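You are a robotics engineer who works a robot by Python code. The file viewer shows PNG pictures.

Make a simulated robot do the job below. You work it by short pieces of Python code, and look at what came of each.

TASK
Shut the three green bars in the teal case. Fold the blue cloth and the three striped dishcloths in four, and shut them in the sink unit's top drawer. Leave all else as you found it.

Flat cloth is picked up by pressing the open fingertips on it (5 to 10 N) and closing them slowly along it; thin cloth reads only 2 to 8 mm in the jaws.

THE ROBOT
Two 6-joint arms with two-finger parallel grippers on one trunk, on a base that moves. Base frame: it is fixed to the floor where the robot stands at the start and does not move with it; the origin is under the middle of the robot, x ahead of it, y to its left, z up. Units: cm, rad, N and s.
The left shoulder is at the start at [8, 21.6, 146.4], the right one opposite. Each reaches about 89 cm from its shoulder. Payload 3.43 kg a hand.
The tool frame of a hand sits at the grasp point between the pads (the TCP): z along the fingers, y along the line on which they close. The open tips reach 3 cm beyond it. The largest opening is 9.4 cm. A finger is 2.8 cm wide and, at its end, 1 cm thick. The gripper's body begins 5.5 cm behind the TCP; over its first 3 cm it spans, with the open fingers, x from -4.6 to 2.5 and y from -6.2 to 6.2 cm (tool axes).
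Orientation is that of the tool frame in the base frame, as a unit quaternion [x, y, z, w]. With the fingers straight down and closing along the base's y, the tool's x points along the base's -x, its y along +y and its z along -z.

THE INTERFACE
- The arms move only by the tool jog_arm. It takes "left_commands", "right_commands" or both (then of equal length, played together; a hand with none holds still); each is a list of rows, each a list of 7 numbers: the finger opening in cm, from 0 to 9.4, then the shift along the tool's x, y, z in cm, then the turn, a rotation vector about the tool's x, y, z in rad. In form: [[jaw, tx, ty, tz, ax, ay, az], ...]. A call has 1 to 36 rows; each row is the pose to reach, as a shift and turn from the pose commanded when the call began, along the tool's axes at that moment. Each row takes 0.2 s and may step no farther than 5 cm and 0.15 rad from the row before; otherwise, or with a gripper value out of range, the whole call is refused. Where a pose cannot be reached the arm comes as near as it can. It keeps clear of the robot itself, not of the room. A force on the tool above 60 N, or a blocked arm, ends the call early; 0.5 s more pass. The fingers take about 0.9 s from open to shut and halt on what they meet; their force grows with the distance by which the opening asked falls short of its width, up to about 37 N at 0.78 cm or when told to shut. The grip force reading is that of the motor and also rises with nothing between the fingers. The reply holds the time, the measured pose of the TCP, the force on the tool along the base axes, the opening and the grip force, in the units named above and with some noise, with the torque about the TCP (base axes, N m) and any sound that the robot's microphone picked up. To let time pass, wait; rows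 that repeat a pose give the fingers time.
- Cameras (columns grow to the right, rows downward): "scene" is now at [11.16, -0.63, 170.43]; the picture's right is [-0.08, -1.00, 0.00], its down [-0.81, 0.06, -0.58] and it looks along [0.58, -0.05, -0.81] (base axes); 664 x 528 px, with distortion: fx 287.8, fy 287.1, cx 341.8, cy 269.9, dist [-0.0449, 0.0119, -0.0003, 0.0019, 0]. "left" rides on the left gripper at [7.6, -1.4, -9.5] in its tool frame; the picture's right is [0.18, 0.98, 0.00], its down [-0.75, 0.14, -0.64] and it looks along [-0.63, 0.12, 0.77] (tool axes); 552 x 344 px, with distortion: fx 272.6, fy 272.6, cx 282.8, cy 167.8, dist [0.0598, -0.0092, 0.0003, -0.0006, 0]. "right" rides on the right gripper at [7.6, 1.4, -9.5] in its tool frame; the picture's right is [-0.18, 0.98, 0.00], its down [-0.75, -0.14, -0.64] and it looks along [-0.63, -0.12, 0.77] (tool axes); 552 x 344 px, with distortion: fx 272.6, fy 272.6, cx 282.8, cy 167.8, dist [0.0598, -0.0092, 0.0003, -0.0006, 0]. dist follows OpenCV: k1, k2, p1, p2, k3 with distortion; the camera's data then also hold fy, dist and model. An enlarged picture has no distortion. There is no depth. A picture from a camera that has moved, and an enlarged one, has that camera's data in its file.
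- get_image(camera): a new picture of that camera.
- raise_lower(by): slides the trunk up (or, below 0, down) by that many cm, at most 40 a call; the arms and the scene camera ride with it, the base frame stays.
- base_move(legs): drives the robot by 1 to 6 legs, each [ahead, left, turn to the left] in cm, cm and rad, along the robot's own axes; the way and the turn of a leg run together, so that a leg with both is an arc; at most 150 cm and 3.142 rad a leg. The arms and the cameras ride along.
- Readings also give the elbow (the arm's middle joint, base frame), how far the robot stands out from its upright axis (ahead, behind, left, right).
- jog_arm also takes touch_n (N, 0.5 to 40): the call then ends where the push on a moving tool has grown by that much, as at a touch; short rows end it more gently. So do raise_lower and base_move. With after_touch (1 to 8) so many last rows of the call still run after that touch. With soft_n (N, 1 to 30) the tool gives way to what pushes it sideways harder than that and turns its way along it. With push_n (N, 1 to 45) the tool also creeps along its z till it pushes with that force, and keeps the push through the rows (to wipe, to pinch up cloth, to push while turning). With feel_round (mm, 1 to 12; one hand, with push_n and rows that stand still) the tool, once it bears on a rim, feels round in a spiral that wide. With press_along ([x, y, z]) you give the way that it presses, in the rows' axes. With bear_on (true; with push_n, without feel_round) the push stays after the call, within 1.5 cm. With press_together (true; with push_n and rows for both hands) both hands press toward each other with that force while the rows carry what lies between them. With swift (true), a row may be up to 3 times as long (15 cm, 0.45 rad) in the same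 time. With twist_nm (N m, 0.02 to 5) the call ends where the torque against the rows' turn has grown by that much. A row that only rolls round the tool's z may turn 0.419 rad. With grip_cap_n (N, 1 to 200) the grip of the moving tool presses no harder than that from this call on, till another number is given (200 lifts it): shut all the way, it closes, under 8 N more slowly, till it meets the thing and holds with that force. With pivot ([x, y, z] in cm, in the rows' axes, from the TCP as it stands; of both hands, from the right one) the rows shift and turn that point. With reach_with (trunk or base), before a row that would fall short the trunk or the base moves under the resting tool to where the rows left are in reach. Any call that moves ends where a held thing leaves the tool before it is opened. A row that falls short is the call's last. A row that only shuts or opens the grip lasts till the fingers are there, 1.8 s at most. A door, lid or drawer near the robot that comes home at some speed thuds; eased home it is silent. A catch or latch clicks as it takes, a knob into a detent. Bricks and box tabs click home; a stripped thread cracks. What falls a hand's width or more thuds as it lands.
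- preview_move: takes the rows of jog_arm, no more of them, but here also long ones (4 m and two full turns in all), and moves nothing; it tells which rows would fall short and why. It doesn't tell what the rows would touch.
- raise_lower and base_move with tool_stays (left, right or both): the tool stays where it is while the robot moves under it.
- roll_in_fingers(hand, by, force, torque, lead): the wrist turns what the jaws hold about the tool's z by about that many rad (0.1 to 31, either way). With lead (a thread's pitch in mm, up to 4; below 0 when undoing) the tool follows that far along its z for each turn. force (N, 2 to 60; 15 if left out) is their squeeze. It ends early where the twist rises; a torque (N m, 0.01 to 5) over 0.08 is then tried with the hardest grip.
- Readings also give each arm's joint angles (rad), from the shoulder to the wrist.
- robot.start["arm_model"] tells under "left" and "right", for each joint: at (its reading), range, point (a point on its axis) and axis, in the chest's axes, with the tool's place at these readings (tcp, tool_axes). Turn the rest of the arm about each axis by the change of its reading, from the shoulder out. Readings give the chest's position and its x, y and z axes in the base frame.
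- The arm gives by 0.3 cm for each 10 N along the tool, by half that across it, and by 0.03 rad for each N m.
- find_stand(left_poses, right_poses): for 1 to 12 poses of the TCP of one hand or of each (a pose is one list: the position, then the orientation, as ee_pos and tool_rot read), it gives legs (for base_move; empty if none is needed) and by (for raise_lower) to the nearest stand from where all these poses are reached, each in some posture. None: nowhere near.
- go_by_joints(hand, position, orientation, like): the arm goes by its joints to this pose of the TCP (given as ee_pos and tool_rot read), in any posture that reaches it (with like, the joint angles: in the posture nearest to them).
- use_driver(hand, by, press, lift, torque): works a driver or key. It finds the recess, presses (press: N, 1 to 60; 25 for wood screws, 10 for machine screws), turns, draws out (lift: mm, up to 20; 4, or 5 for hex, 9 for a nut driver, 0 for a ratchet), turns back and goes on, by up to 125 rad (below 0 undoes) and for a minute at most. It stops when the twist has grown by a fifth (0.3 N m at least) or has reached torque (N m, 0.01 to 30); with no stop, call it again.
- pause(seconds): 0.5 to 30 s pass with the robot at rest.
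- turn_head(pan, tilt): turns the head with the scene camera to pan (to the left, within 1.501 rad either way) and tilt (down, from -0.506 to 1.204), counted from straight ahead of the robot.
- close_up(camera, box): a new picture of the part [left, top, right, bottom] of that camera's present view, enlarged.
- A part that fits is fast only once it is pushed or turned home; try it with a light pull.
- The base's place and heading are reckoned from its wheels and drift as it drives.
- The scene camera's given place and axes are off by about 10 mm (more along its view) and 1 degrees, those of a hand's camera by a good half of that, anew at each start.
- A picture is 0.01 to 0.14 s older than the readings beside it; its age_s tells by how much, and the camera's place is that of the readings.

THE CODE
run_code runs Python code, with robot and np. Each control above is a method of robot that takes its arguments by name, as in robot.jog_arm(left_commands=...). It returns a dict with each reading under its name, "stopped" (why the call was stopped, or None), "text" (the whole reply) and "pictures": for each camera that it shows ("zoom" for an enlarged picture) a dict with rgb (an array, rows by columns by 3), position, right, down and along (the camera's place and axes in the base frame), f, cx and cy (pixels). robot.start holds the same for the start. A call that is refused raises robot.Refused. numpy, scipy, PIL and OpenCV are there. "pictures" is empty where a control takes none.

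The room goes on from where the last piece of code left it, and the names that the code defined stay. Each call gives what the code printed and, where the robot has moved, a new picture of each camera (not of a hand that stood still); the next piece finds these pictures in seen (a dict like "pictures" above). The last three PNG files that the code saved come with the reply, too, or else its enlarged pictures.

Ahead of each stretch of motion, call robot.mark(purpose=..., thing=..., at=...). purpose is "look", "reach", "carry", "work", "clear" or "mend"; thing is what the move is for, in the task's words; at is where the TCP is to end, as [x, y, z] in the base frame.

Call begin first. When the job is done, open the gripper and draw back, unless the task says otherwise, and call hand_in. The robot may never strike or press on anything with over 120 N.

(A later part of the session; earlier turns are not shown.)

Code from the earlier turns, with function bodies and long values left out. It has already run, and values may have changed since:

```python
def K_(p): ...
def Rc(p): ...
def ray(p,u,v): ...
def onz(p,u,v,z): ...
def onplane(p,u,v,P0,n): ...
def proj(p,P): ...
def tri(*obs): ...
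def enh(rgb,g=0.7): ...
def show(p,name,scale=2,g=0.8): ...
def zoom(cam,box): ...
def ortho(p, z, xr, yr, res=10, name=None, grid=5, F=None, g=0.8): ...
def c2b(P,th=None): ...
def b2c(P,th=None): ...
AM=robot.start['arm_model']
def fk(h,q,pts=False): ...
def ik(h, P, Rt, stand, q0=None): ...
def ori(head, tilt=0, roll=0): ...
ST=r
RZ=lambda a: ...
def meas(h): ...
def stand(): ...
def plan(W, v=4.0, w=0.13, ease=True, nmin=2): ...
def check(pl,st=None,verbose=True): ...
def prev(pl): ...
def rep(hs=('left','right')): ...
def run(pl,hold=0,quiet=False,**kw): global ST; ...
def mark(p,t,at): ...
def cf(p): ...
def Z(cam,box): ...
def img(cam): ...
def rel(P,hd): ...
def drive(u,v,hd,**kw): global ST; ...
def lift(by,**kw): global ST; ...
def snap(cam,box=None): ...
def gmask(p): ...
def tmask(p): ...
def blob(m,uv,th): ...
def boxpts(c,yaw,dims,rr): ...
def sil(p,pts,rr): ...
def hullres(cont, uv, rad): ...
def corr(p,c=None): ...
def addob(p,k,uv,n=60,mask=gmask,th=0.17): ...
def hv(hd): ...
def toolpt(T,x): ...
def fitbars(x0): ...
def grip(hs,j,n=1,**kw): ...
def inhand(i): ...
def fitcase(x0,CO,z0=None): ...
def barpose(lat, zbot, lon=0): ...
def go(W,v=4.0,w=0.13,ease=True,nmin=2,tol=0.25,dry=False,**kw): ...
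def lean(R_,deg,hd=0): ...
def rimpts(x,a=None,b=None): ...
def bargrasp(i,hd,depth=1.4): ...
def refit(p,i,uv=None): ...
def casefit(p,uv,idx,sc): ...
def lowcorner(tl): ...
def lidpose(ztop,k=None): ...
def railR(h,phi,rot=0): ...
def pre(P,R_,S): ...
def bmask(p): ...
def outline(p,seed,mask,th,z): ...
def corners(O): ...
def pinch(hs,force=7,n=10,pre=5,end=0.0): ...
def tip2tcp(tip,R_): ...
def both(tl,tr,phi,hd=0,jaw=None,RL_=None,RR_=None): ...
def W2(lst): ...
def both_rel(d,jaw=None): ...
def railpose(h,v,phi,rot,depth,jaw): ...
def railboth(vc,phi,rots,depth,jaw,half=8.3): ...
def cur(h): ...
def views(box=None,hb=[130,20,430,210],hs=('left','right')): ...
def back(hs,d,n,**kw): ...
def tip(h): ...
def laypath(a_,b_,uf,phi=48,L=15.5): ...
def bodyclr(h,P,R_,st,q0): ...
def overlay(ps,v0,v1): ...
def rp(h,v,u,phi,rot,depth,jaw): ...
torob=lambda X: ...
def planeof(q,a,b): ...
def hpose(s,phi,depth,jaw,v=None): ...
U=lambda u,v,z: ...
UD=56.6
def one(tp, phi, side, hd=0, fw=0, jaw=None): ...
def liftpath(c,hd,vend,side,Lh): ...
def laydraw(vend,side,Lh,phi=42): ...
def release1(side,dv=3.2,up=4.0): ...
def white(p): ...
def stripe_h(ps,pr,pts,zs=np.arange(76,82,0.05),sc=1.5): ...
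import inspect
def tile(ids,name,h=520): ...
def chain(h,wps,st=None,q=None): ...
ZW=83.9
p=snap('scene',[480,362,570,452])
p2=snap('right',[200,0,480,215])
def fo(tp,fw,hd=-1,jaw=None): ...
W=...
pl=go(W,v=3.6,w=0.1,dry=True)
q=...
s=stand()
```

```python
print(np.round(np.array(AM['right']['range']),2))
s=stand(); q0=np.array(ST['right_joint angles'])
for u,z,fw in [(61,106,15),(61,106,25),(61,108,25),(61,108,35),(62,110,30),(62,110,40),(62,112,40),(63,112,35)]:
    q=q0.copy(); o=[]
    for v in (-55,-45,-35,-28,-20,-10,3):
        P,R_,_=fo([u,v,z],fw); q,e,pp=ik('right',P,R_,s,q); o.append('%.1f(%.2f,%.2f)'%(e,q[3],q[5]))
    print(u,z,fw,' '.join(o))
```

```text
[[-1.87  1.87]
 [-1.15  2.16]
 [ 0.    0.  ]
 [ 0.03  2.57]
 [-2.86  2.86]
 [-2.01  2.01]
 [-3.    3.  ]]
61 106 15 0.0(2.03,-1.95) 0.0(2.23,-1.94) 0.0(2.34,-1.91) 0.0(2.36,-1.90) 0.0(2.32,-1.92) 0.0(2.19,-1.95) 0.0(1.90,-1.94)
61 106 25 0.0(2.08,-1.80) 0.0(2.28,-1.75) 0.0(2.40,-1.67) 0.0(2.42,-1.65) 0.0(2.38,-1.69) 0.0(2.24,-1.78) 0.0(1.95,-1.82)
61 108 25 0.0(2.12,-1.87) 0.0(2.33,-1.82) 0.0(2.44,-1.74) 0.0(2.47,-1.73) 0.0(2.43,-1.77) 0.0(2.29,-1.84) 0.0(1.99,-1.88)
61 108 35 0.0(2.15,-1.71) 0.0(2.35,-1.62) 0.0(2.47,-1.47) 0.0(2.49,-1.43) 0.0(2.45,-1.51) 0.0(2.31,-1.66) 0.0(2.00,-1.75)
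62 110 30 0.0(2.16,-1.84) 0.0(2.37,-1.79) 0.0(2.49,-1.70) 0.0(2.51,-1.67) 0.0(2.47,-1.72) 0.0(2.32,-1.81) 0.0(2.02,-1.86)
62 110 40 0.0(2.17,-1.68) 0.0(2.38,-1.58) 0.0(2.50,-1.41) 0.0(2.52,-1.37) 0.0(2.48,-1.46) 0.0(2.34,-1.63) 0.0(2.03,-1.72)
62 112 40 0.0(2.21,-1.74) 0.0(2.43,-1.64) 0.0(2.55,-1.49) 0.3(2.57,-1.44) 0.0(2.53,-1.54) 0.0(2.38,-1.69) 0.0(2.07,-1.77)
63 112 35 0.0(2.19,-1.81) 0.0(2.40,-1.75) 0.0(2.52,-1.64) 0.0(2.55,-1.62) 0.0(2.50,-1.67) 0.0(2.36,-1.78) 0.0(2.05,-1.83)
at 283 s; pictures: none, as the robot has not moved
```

```python
Wall={'right':[fo([58.5,-64,103],10),fo([61,-54,108],22),fo([61.5,-30,108.3],26),fo([61.5,-8,110.5],33),fo([61,3,108],38),fo([61,3.5,99],43)]}
pl=go(Wall,v=3.6,w=0.1,dry=True)
W={'right':[fo([58.5,-64,103],10),fo([61,-54,108],22),fo([61.5,-36,108.3],26)]}
mark('mend','yellow striped dishcloth',W['right'][-1][0])
go(W,v=3.0,w=0.1)
p=snap('right'); show(p,'right',1.8)
p=snap('scene',[370,320,530,470]); show(p,'a',1.5)
```

```text
right n 28 err 0.00 row 12 wrist min -1.92 max -1.43 elbow 1.41..2.47 q end [-1.076 -0.     0.     1.751 -0.681 -1.43   1.141]
right rows 28 ik err 0.00 max dq 0.16 q end [-1.076 -0.     0.     1.751 -0.681 -1.43   1.141] elbow [ 31.568 -25.17  114.134] arm low over counter None cam low 103.0
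right hand would fall short: row 24, 25, 26, 27, 28 (row 24: the arm would meet the robot's body; short by 1.8 cm and 0.017 rad; no clear posture reaches the last pose from here; it does with the base 0.0 cm ahead and 10.0 to the left; it does with the tool turned by [-0.035, 0.262, 0.0] rad about the base axes; with reach_with the robot looks for a place from which the rows are in reach)
right P [ 60.085 -35.958 111.02 ] z [ 0.439 -0.009 -0.898] F [-3.742  0.67   1.4  ] open 0.62 grip 8.9 q [ 0.394 -0.265  0.     2.442  0.138 -1.738 -0.257]
stand [ 20.722  -7.472   0.062 150.36 ] stopped: None t 286.8 []
at 287 s; pictures: scene, right, right.png, a.png
```

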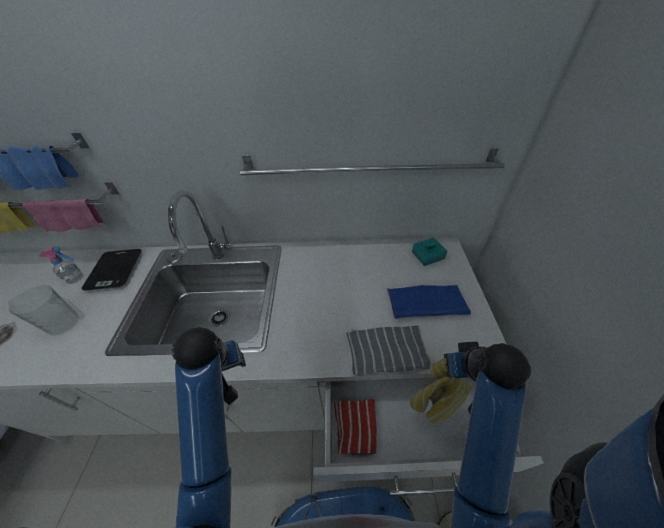

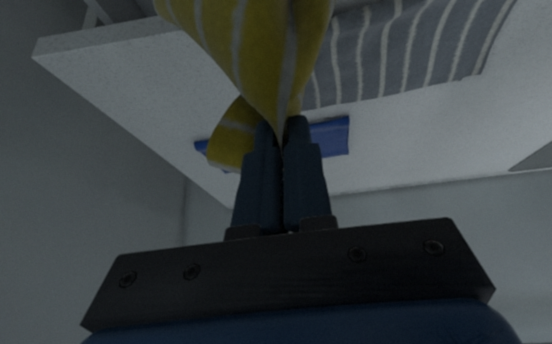

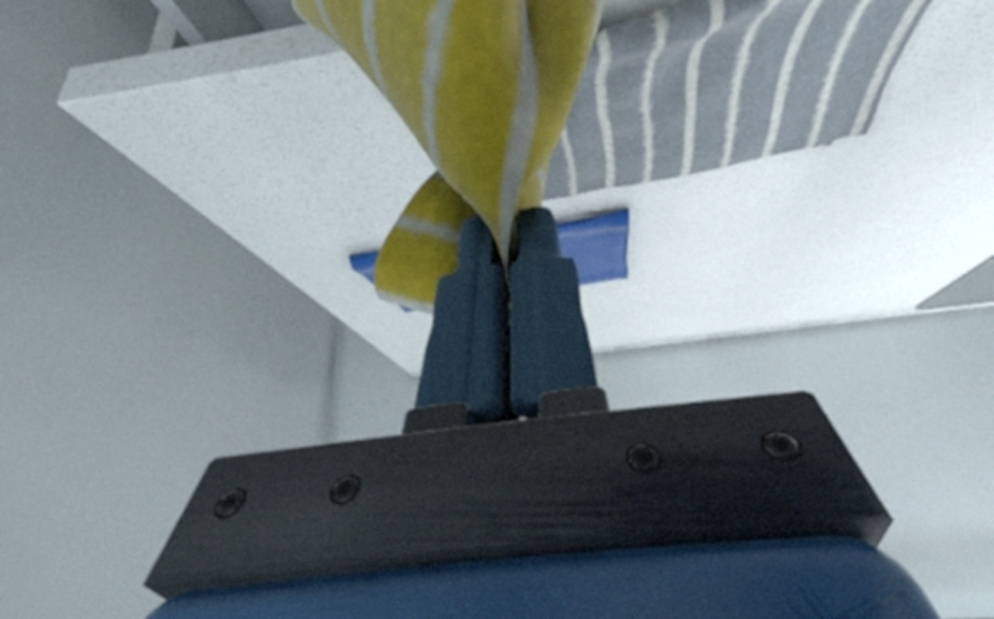

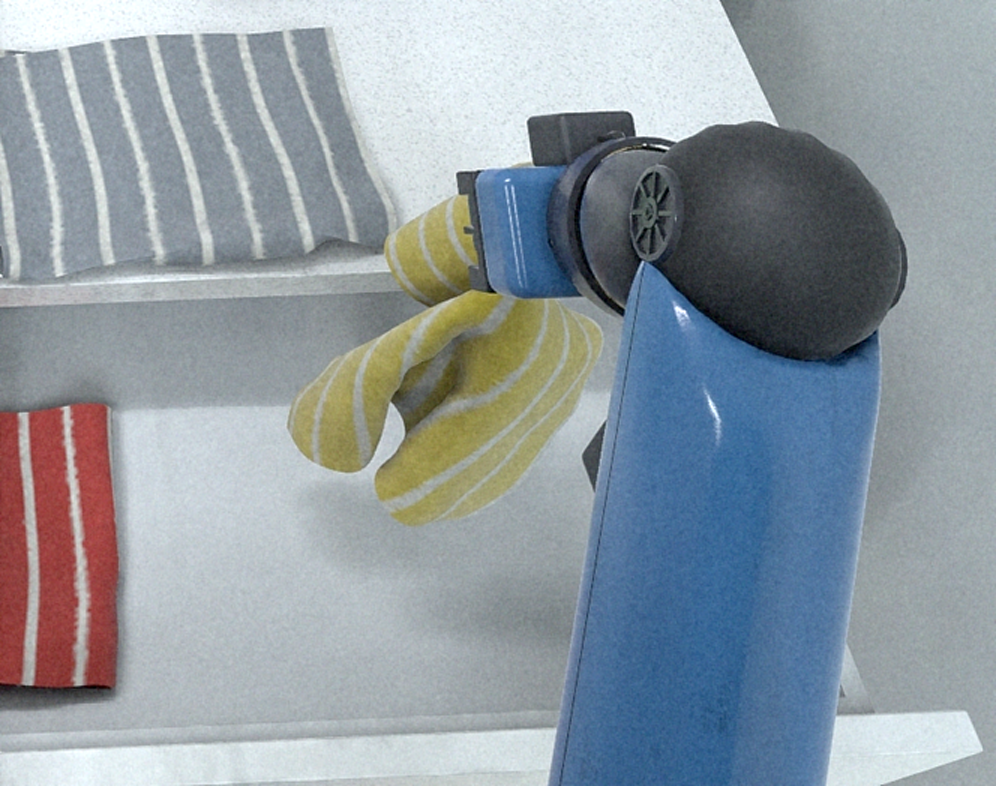

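```python
for fw in (18,26):
    Wall={'right':[fo([61.5,-20,109],26),fo([61.5,-6,110],fw+2),fo([61.5,2.5,106],fw),fo([62.5,2.5,98],fw),fo([68,2.5,96],fw+10),fo([78,2.5,95.5],42)]}
    pl=go(Wall,v=3.4,w=0.1,dry=True)
```

```text
right n 22 err 0.01 row 10 wrist min -2.01 max -1.09 elbow 1.31..2.47 q end [-0.708  0.267  0.     1.311 -0.565 -1.086  0.929]
right rows 22 ik err 0.01 max dq 0.15 q end [-0.708  0.267  0.     1.311 -0.565 -1.086  0.929] elbow [ 39.458 -19.349 116.404] arm low over counter 113.0 cam low 99.7
every row is in reach
right n 22 err 0.00 row 2 wrist min -1.88 max -1.09 elbow 1.31..2.47 q end [-0.708  0.267  0.     1.311 -0.565 -1.086  0.929]
right rows 22 ik err 0.00 max dq 0.15 q end [-0.708  0.267  0.     1.311 -0.565 -1.086  0.929] elbow [ 39.458 -19.349 116.404] arm low over counter 113.0 cam low 99.7
every row is in reach
at 290 s; pictures: scene
```

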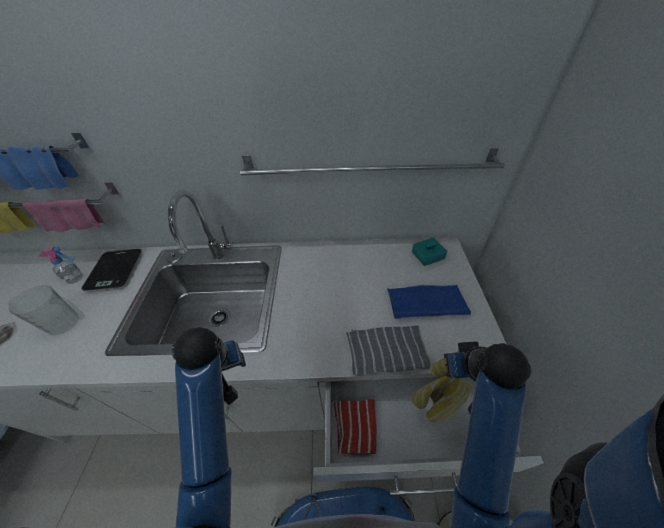

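```python
W={'right':[fo([61.5,-20,110],28),fo([61.5,-7,112.8],31),fo([61.5,3,112.5],30)]}
go(W,v=3.2,w=0.1,dry=True)
mark('mend','yellow striped dishcloth',W['right'][-1][0])
go(W,v=3.2,w=0.1)
p=snap('right'); show(p,'right',1.8)
p=snap('scene',[230,310,400,465]); show(p,'a',1.5)
p=snap('left'); show(p,'left',1.8)
```

```text
right n 15 err 0.00 row 4 wrist min -1.93 max -1.72 elbow 2.07..2.49 q end [-0.952  0.191  0.     2.07  -0.476 -1.932  0.786]
right rows 15 ik err 0.00 max dq 0.14 q end [-0.952  0.191  0.     2.07  -0.476 -1.932  0.786] elbow [ 35.567 -19.588 115.493] arm low over counter None cam low 116.2
every row is in reach
right P [ 59.988   3.091 115.15 ] z [ 0.506 -0.01  -0.862] F [-4.739  1.429  0.7  ] open 0.62 grip 9.4 q [-0.956  0.19   0.     2.072 -0.483 -1.929  0.787]
stand [ 20.718  -7.431   0.062 150.36 ] stopped: None t 296.0 []
at 297 s; pictures: scene, right, right.png, a.png, left.png
```

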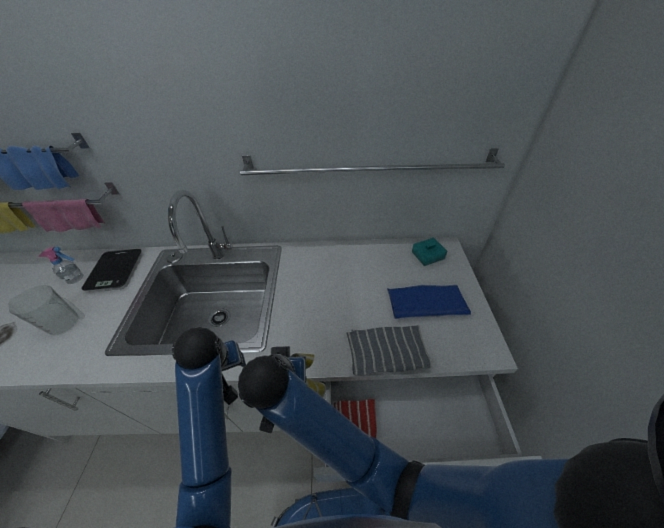

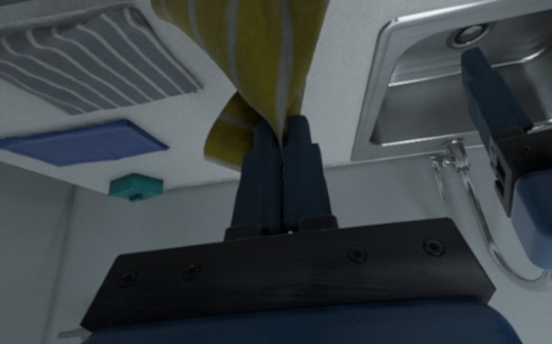

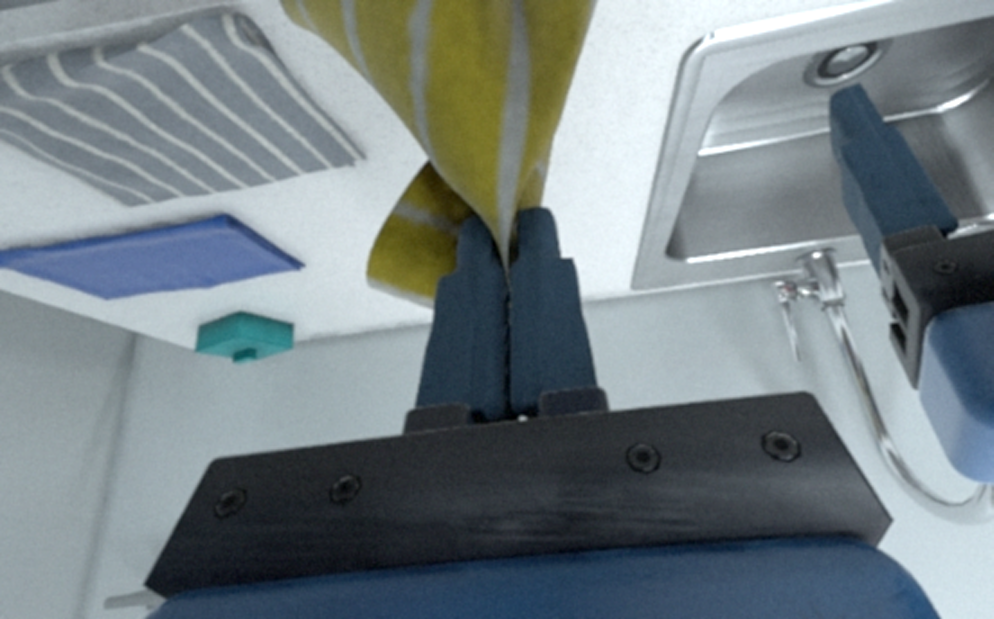

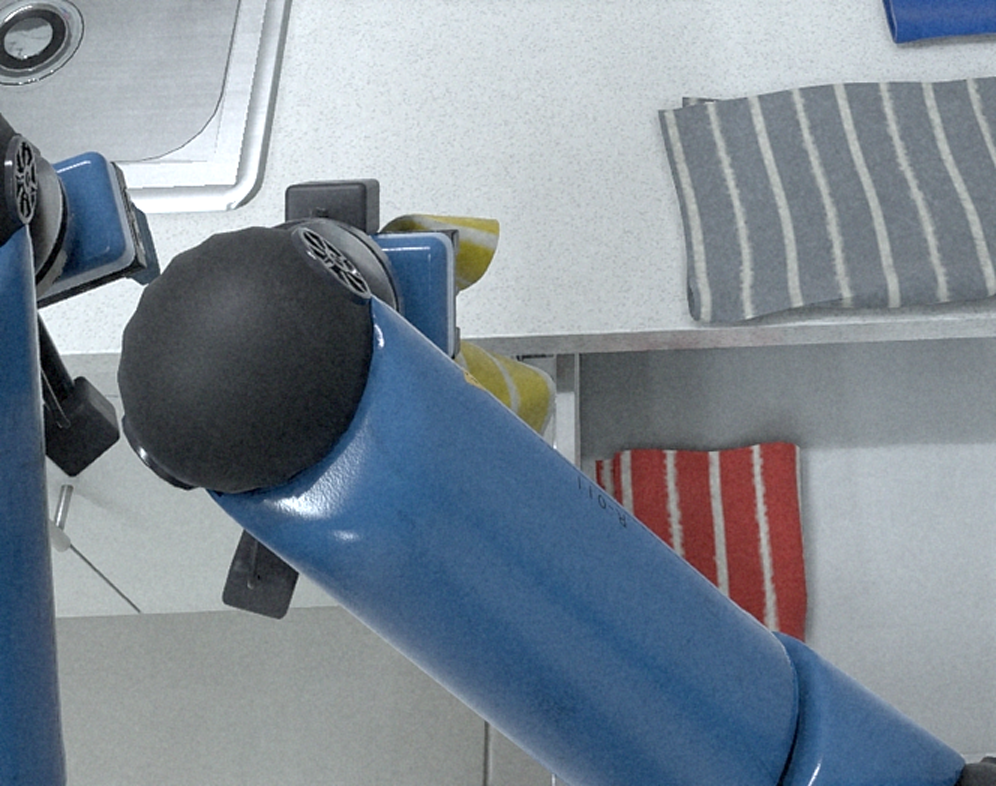

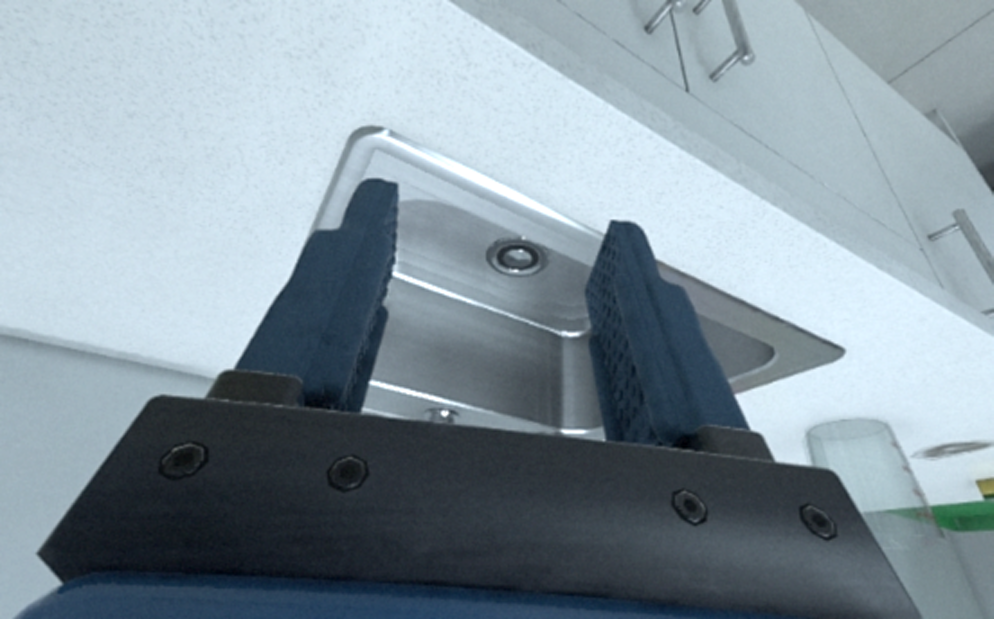

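```python
s=stand(); q=np.array(ST['right_joint angles'])
chain('right',[fo([61.5,3,102],30),fo([68,3,99.3],34),fo([82,2.7,98.5],36),fo([92.5,2.5,92.2],30),fo([93.5,2.5,92.2],20)],st=(s[0],s[1],s[2],s[3]-11),q=q)
mark('mend','yellow striped dishcloth',fo([82,2.7,98.5],36)[0])
lift(-11)
W={'right':[fo([63.5,3.2,99.5],31),fo([70,3,98.8],34),fo([83,2.7,98.3],36)]}
go(W,v=2.0,w=0.1)
p=snap('right'); show(p,'right',1.8)
p=snap('scene',[220,270,400,430]); show(p,'a',1.5)
p=snap('left'); show(p,'left',1.8)
```

```text
[ 60.    3.  104.6] err 0.00 [-0.95  0.2   0.    2.08 -0.48 -1.95  0.78]
[ 66.3   3.  101.8] err 0.00 [-0.84  0.22  0.    1.92 -0.47 -1.73  0.75]
[ 80.2   2.7 100.9] err 0.00 [-0.63  0.44  0.    1.54 -0.39 -1.48  0.64]
[91.   2.5 94.8] err 0.00 [-0.49  0.76  0.    0.82 -0.3  -1.15  0.63]
[92.5  2.5 95. ] err 0.00 [-0.45  1.06  0.    0.29 -0.2  -1.05  0.6 ]
left P [63.501 19.135 99.14 ] z [ 0.291  0.11  -0.95 ] F [-0.348 -0.959  1.6  ] open 6.0 grip 0.0 q [ 0.016 -0.037  0.     2.234 -0.093 -1.89   0.227]
right P [ 60.059   3.03  104.17 ] z [ 0.506 -0.01  -0.862] F [-3.439  1.332  0.3  ] open 0.62 grip 9.0 q [-0.955  0.19   0.     2.072 -0.483 -1.929  0.785]
stand [ 20.713  -7.461   0.062 139.4  ] stopped: None t 299.1 []
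right P [ 81.222   2.713 100.64 ] z [ 0.585 -0.012 -0.811] F [-5.098  2.394  2.   ] open 0.62 grip 8.8 q [-0.614  0.463  0.     1.499 -0.387 -1.463  0.637]
stand [ 20.715  -7.451   0.062 139.4  ] stopped: None t 302.4 []
at 303 s; pictures: scene, right, left, right.png, a.png, left.png
```

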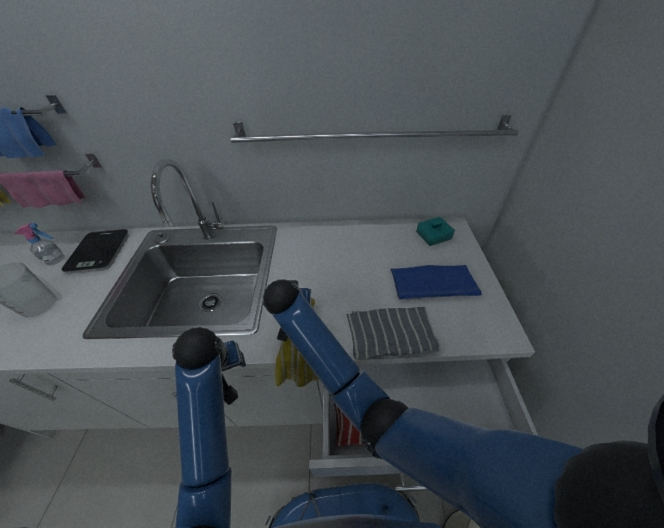

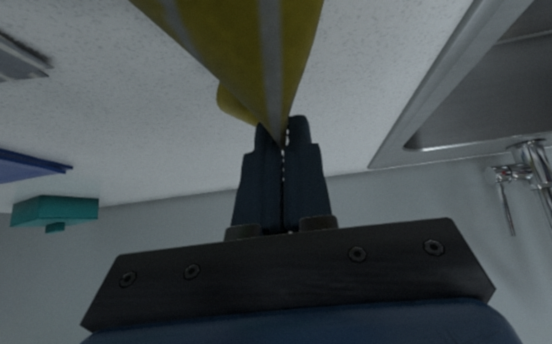

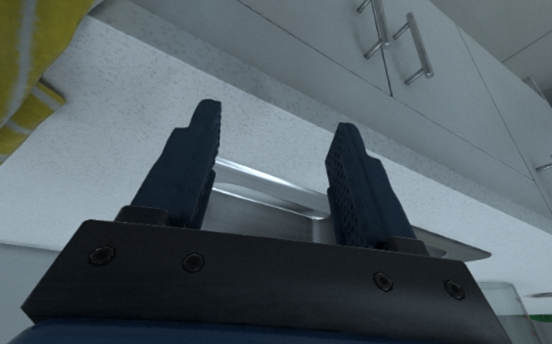

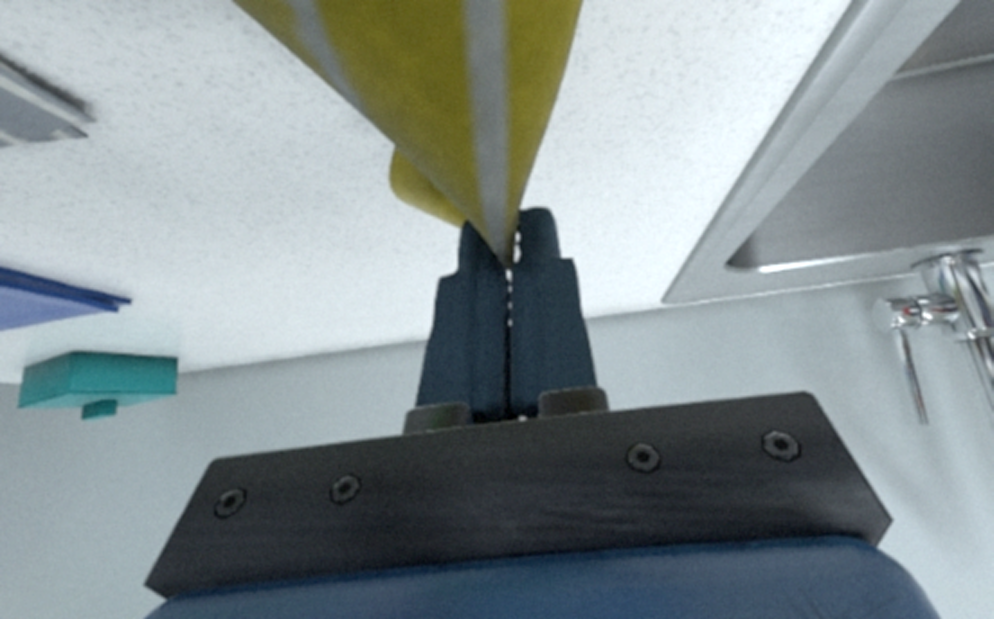

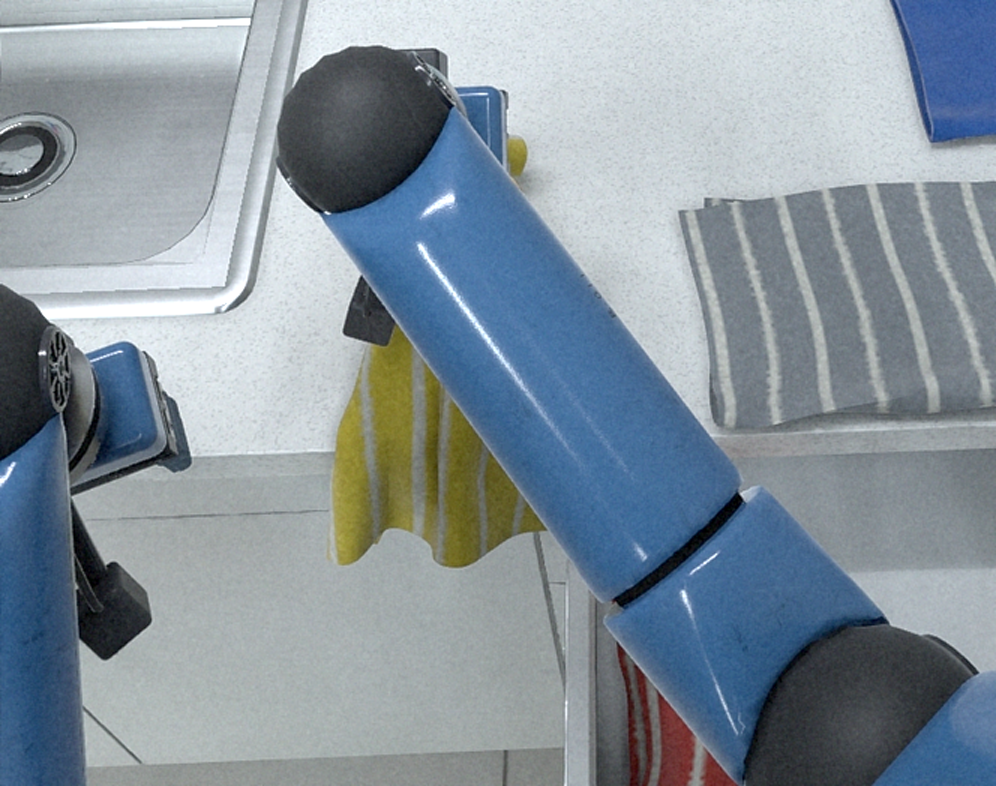

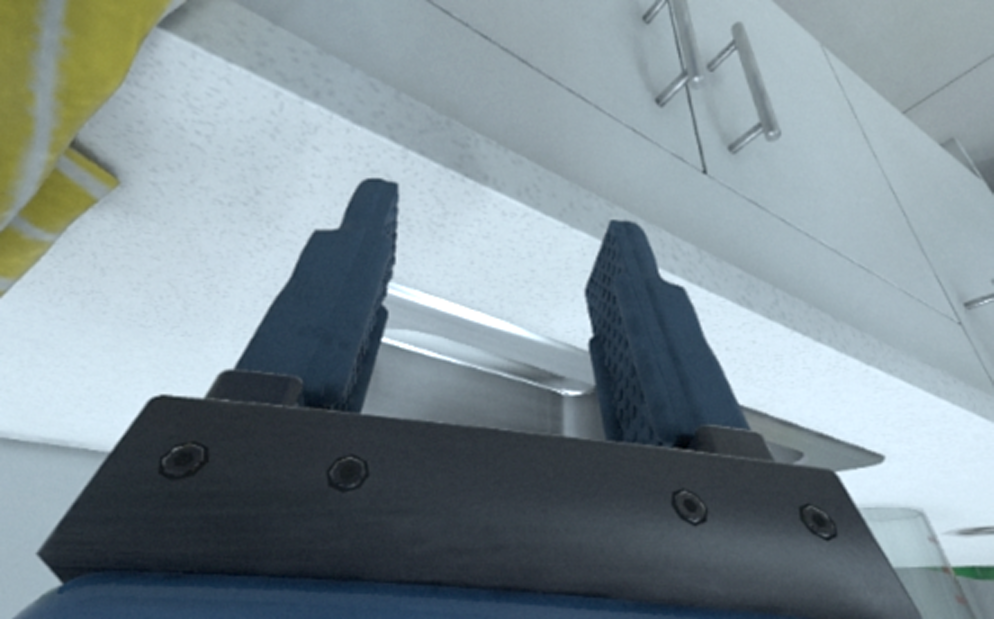

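```python
W={'right':[fo([88,2.5,96],34),fo([92.3,2.3,93.0],30)]}
mark('mend','yellow striped dishcloth',W['right'][-1][0])
go(W,v=1.6,w=0.1)
p=snap('right'); show(p,'right',1.8)
p=snap('scene',[230,255,380,390]); show(p,'a',1.5)
p=snap('left'); show(p,'left',1.8)
```

```text
right P [90.81   2.306 95.42 ] z [ 0.498 -0.007 -0.867] F [-4.597  3.026  0.1  ] open 0.62 grip 9.1 q [-0.487  0.749  0.     0.871 -0.293 -1.182  0.618]
stand [ 20.722  -7.472   0.062 139.4  ] stopped: None t 305.3 []
at 305 s; pictures: scene, right, right.png, a.png, left.png
```

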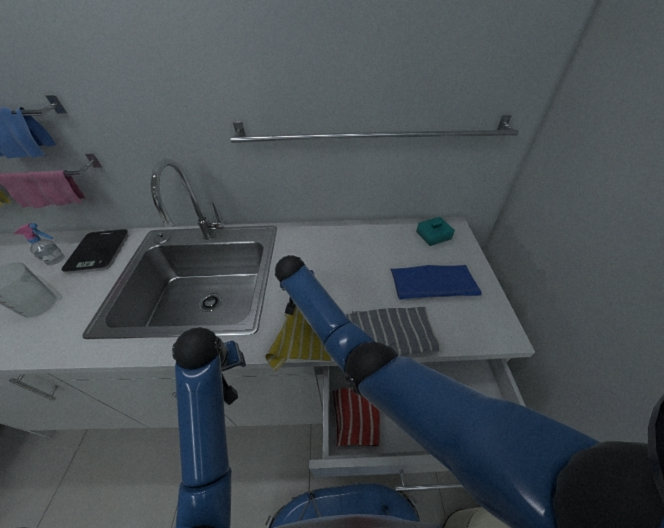

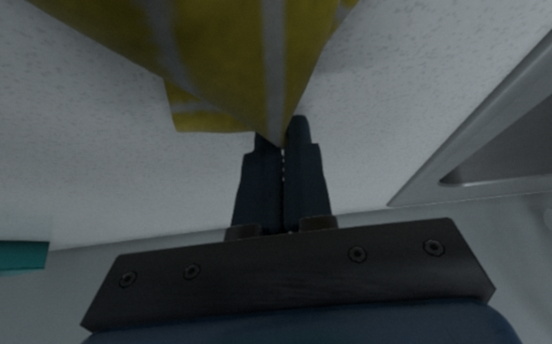

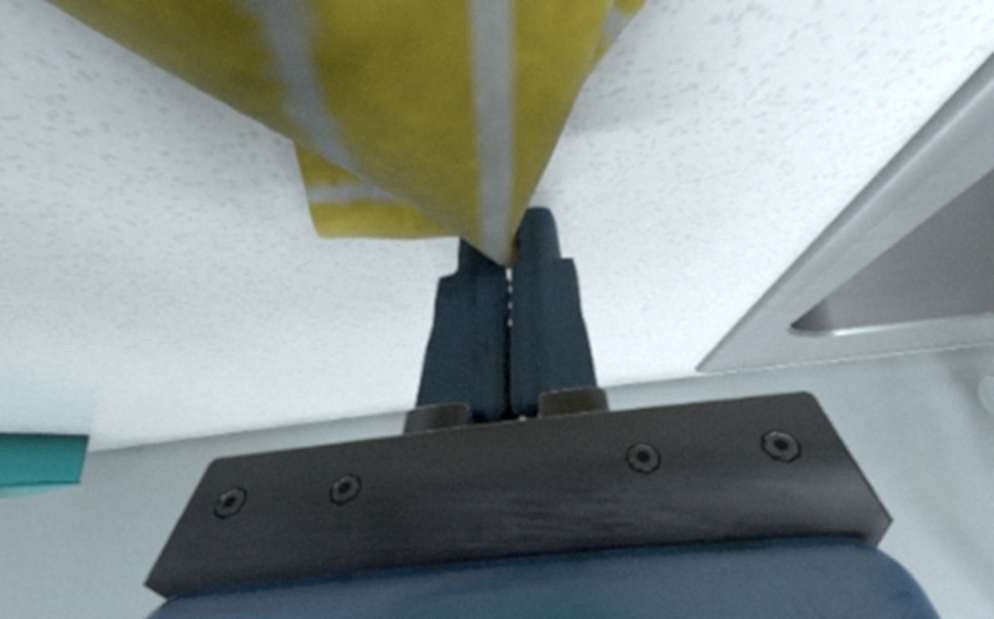

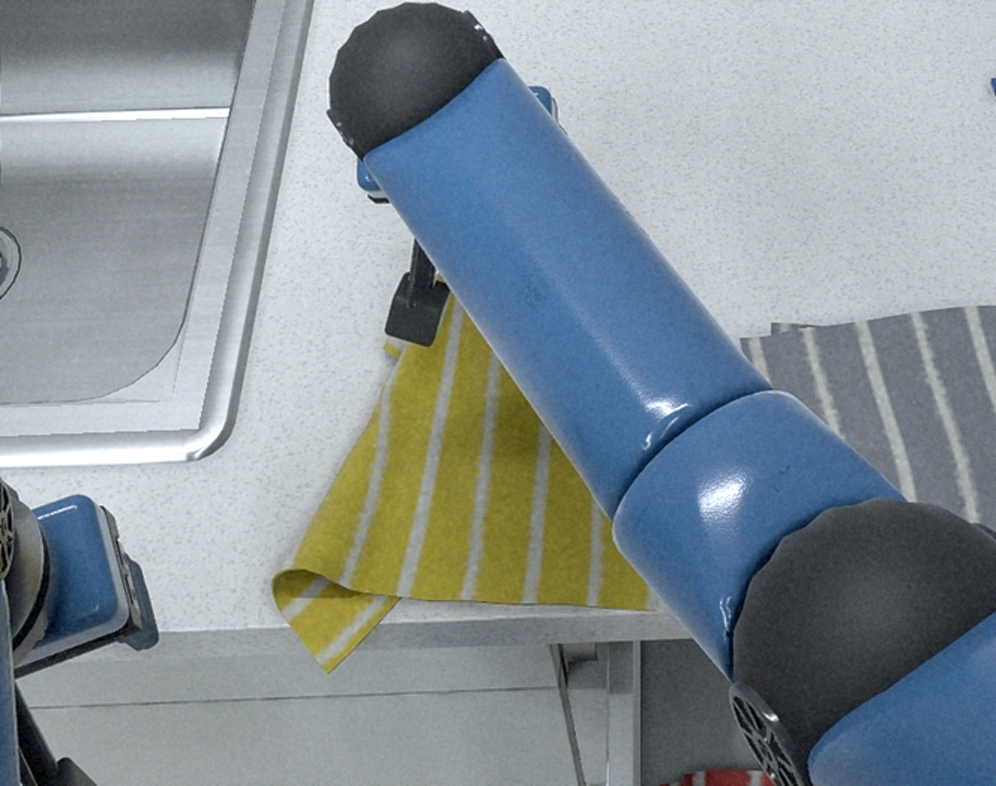

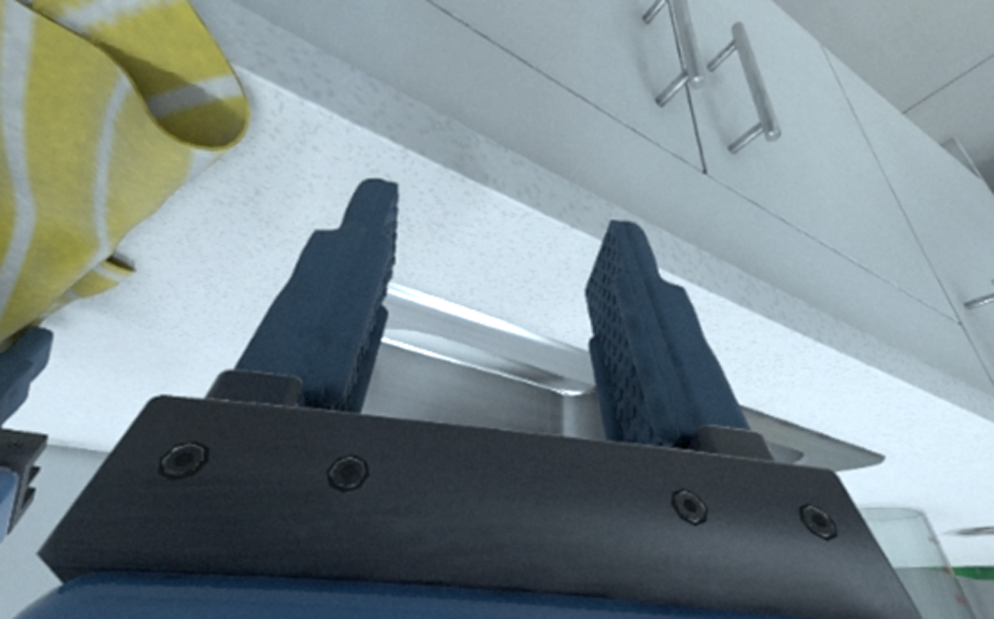

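```python
p=snap('scene',[255,320,335,384]); ortho(corr(p),91.0,(61,82),(-8,18),res=40,name='o1',grid=2)
import types
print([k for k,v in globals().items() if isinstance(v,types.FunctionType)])
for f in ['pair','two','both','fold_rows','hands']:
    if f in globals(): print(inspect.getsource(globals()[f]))
```

```text
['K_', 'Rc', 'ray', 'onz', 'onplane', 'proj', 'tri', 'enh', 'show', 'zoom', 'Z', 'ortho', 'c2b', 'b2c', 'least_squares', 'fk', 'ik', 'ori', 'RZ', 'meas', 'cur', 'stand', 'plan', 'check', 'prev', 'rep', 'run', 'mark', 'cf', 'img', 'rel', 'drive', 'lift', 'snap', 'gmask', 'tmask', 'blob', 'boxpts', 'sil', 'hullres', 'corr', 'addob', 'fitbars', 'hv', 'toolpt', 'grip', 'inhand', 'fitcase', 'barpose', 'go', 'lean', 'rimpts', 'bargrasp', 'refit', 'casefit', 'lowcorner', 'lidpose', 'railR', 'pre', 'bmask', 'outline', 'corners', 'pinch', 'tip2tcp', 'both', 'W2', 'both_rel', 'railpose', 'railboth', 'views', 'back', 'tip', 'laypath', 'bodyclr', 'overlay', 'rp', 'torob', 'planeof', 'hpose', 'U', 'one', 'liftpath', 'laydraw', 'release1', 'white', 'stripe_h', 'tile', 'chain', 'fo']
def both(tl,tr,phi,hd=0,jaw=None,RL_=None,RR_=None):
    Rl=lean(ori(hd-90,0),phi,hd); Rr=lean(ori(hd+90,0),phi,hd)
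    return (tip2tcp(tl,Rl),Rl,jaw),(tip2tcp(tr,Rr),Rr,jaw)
at 305 s; pictures: o1.png
```

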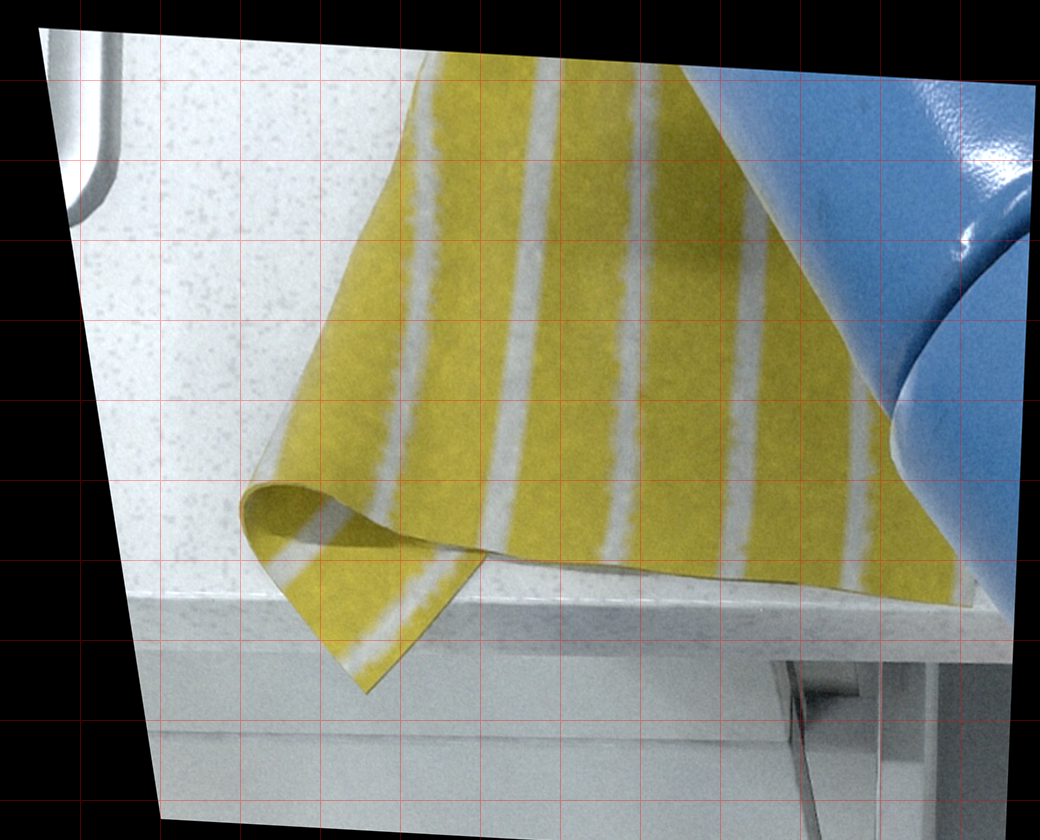

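```python
W={'right':[fo([96.2,3,93.0],36)]}
pl=go(W,v=1.6,w=0.1,dry=True)
s=stand()
print('hover'); 
chain('left',[([70.5,9.5,99.5],ori(0,0),4),([70.5,9.5,94],ori(0,0),4),([70.5,9.5,94],ori(-30,0),4)])
chain('right',[([73,-4.5,99.5],ori(90,0),4),([73,-4.5,94],ori(90,0),4)],q=np.array(ST['right_joint angles']));
```

```text
right n 3 err 0.00 row 2 wrist min -1.14 max -0.96 elbow 0.61..0.83 q end [-0.483  0.865  0.     0.609 -0.392 -0.961  0.704]
right rows 3 ik err 0.00 max dq 0.14 q end [-0.483  0.865  0.     0.609 -0.392 -0.961  0.704] elbow [ 55.662 -12.958 118.74 ] arm low over counter 112.0 cam low 98.6
every row is in reach
hover
[70.5  9.5 99.5] err 2.59 [-0.18  0.25  0.    1.86  0.   -2.01  0.12]
[70.5  9.5 94. ] err 0.00 [-0.18  0.26  0.    1.72  0.   -1.98  0.12]
[70.5  9.5 94. ] err 0.00 [-0.18  0.26  0.    1.72  0.   -1.98 -0.41]
[73.  -4.5 99.5] err 0.98 [-0.45  0.44  0.    1.6   0.   -2.01 -1.06]
[73.  -4.5 94. ] err 0.00 [-0.45  0.41  0.    1.48  0.   -1.9  -1.06]
at 305 s; pictures: scene
```

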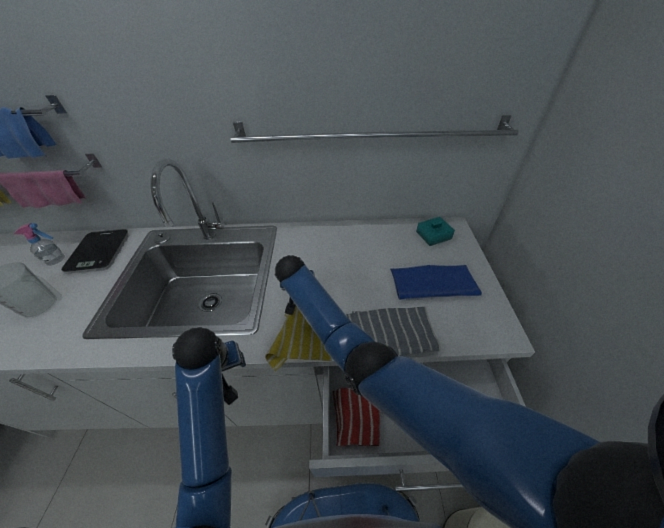

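```python
mark('mend','yellow striped dishcloth',W['right'][-1][0])
go(W,v=1.6,w=0.1)
mark('clear','yellow striped dishcloth',W['right'][-1][0]+[0,0,11])
grip('right',4.5)
lift(11)
p=snap('right'); show(p,'right',1.8)
p=snap('scene',[230,275,380,400]); show(p,'a',1.5)
```

```text
right P [94.378  3.088 95.29 ] z [ 0.584 -0.008 -0.812] F [-3.972  1.818 -0.5  ] open 0.62 grip 8.3 q [-0.483  0.866  0.     0.609 -0.386 -0.962  0.703]
stand [ 20.725  -7.452   0.062 139.4  ] stopped: None t 306.2 []
right P [94.387  3.077 95.27 ] z [ 0.584 -0.008 -0.812] F [-4.094  2.343 -0.2  ] open 4.51 grip 0.1 q [-0.483  0.866  0.     0.607 -0.386 -0.962  0.705]
stand [ 20.725  -7.452   0.062 139.4  ] stopped: None t 307.2 []
left P [ 63.5    19.126 109.99 ] z [ 0.291  0.11  -0.95 ] F [ 1.631 -2.575  0.1  ] open 6.0 grip 0.0 q [ 0.016 -0.04   0.     2.231 -0.093 -1.887  0.227]
right P [ 94.375   2.998 106.2  ] z [ 0.584 -0.008 -0.812] F [-4.917  3.58   0.5  ] open 4.51 grip 0.1 q [-0.482  0.862  0.     0.613 -0.386 -0.962  0.703]
stand [ 20.736  -7.444   0.062 150.39 ] stopped: None t 309.1 []
at 309 s; pictures: scene, right, left, right.png, a.png
```

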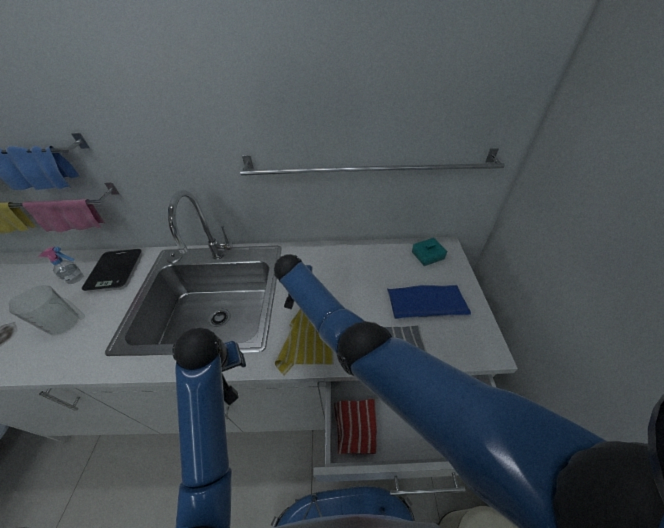

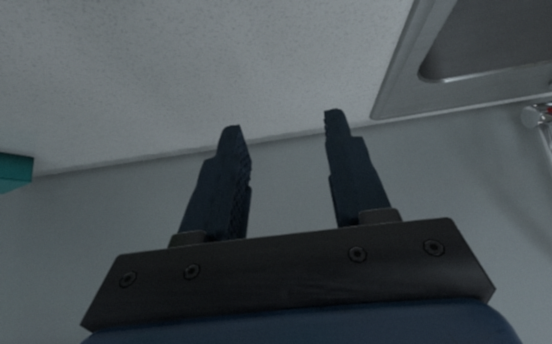

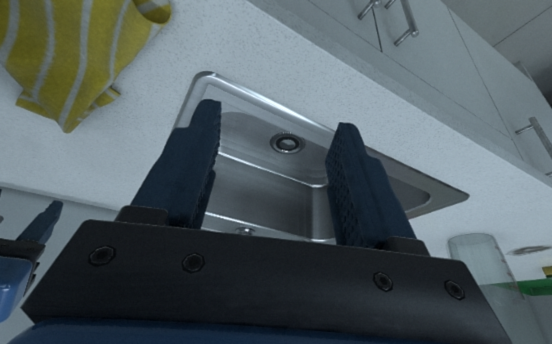

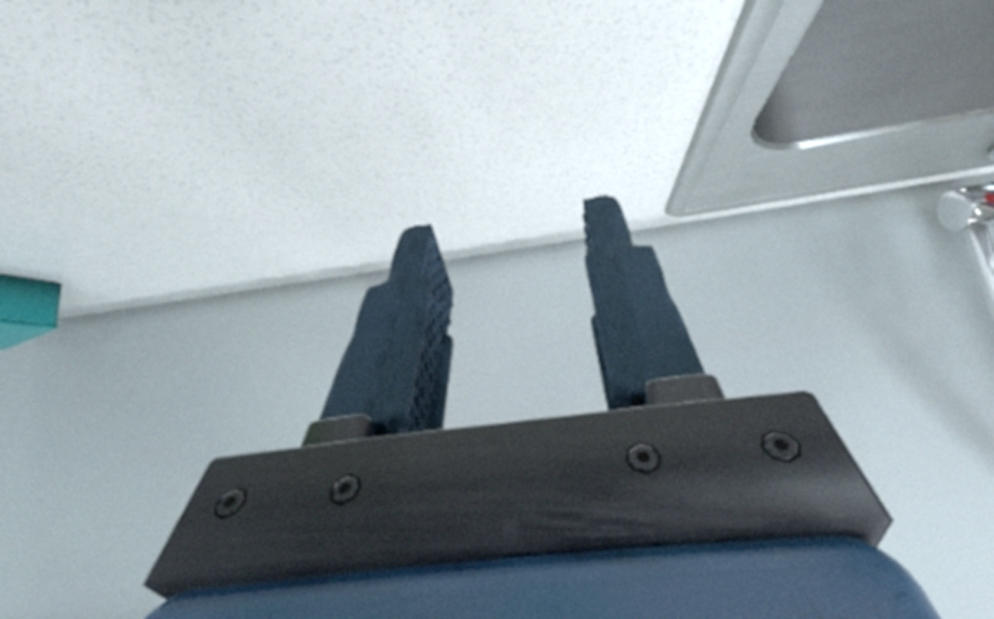

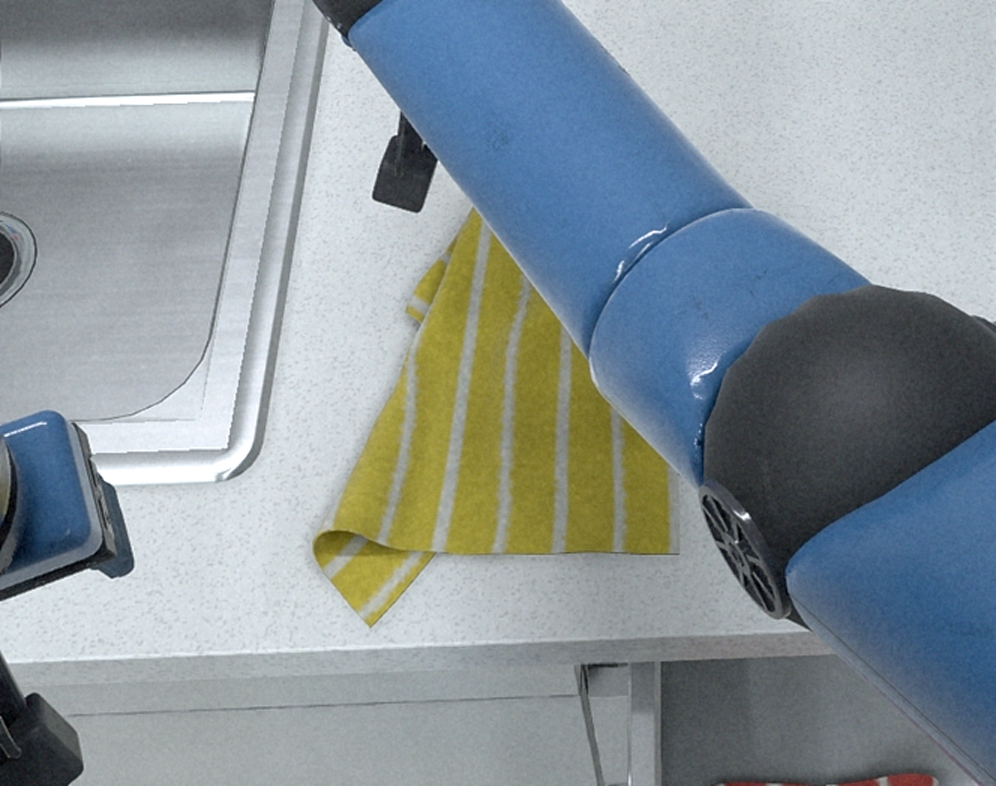

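```python
p=snap('scene',[265,325,345,389]); ortho(corr(p),91.0,(64,84),(-10,16),res=40,name='o1',grid=2)
pl_=snap('left',[0,0,200,150]); ortho(corr(pl_),91.0,(66,100),(-10,18),res=26,name='o2',grid=2)
print(np.round(np.array(AM['left']['range']),2))
```

```text
[[-1.87  1.87]
 [-1.15  2.16]
 [ 0.    0.  ]
 [ 0.03  2.57]
 [-2.86  2.86]
 [-2.01  2.01]
 [-3.    3.  ]]
at 309 s; pictures: o1.png, o2.png
```

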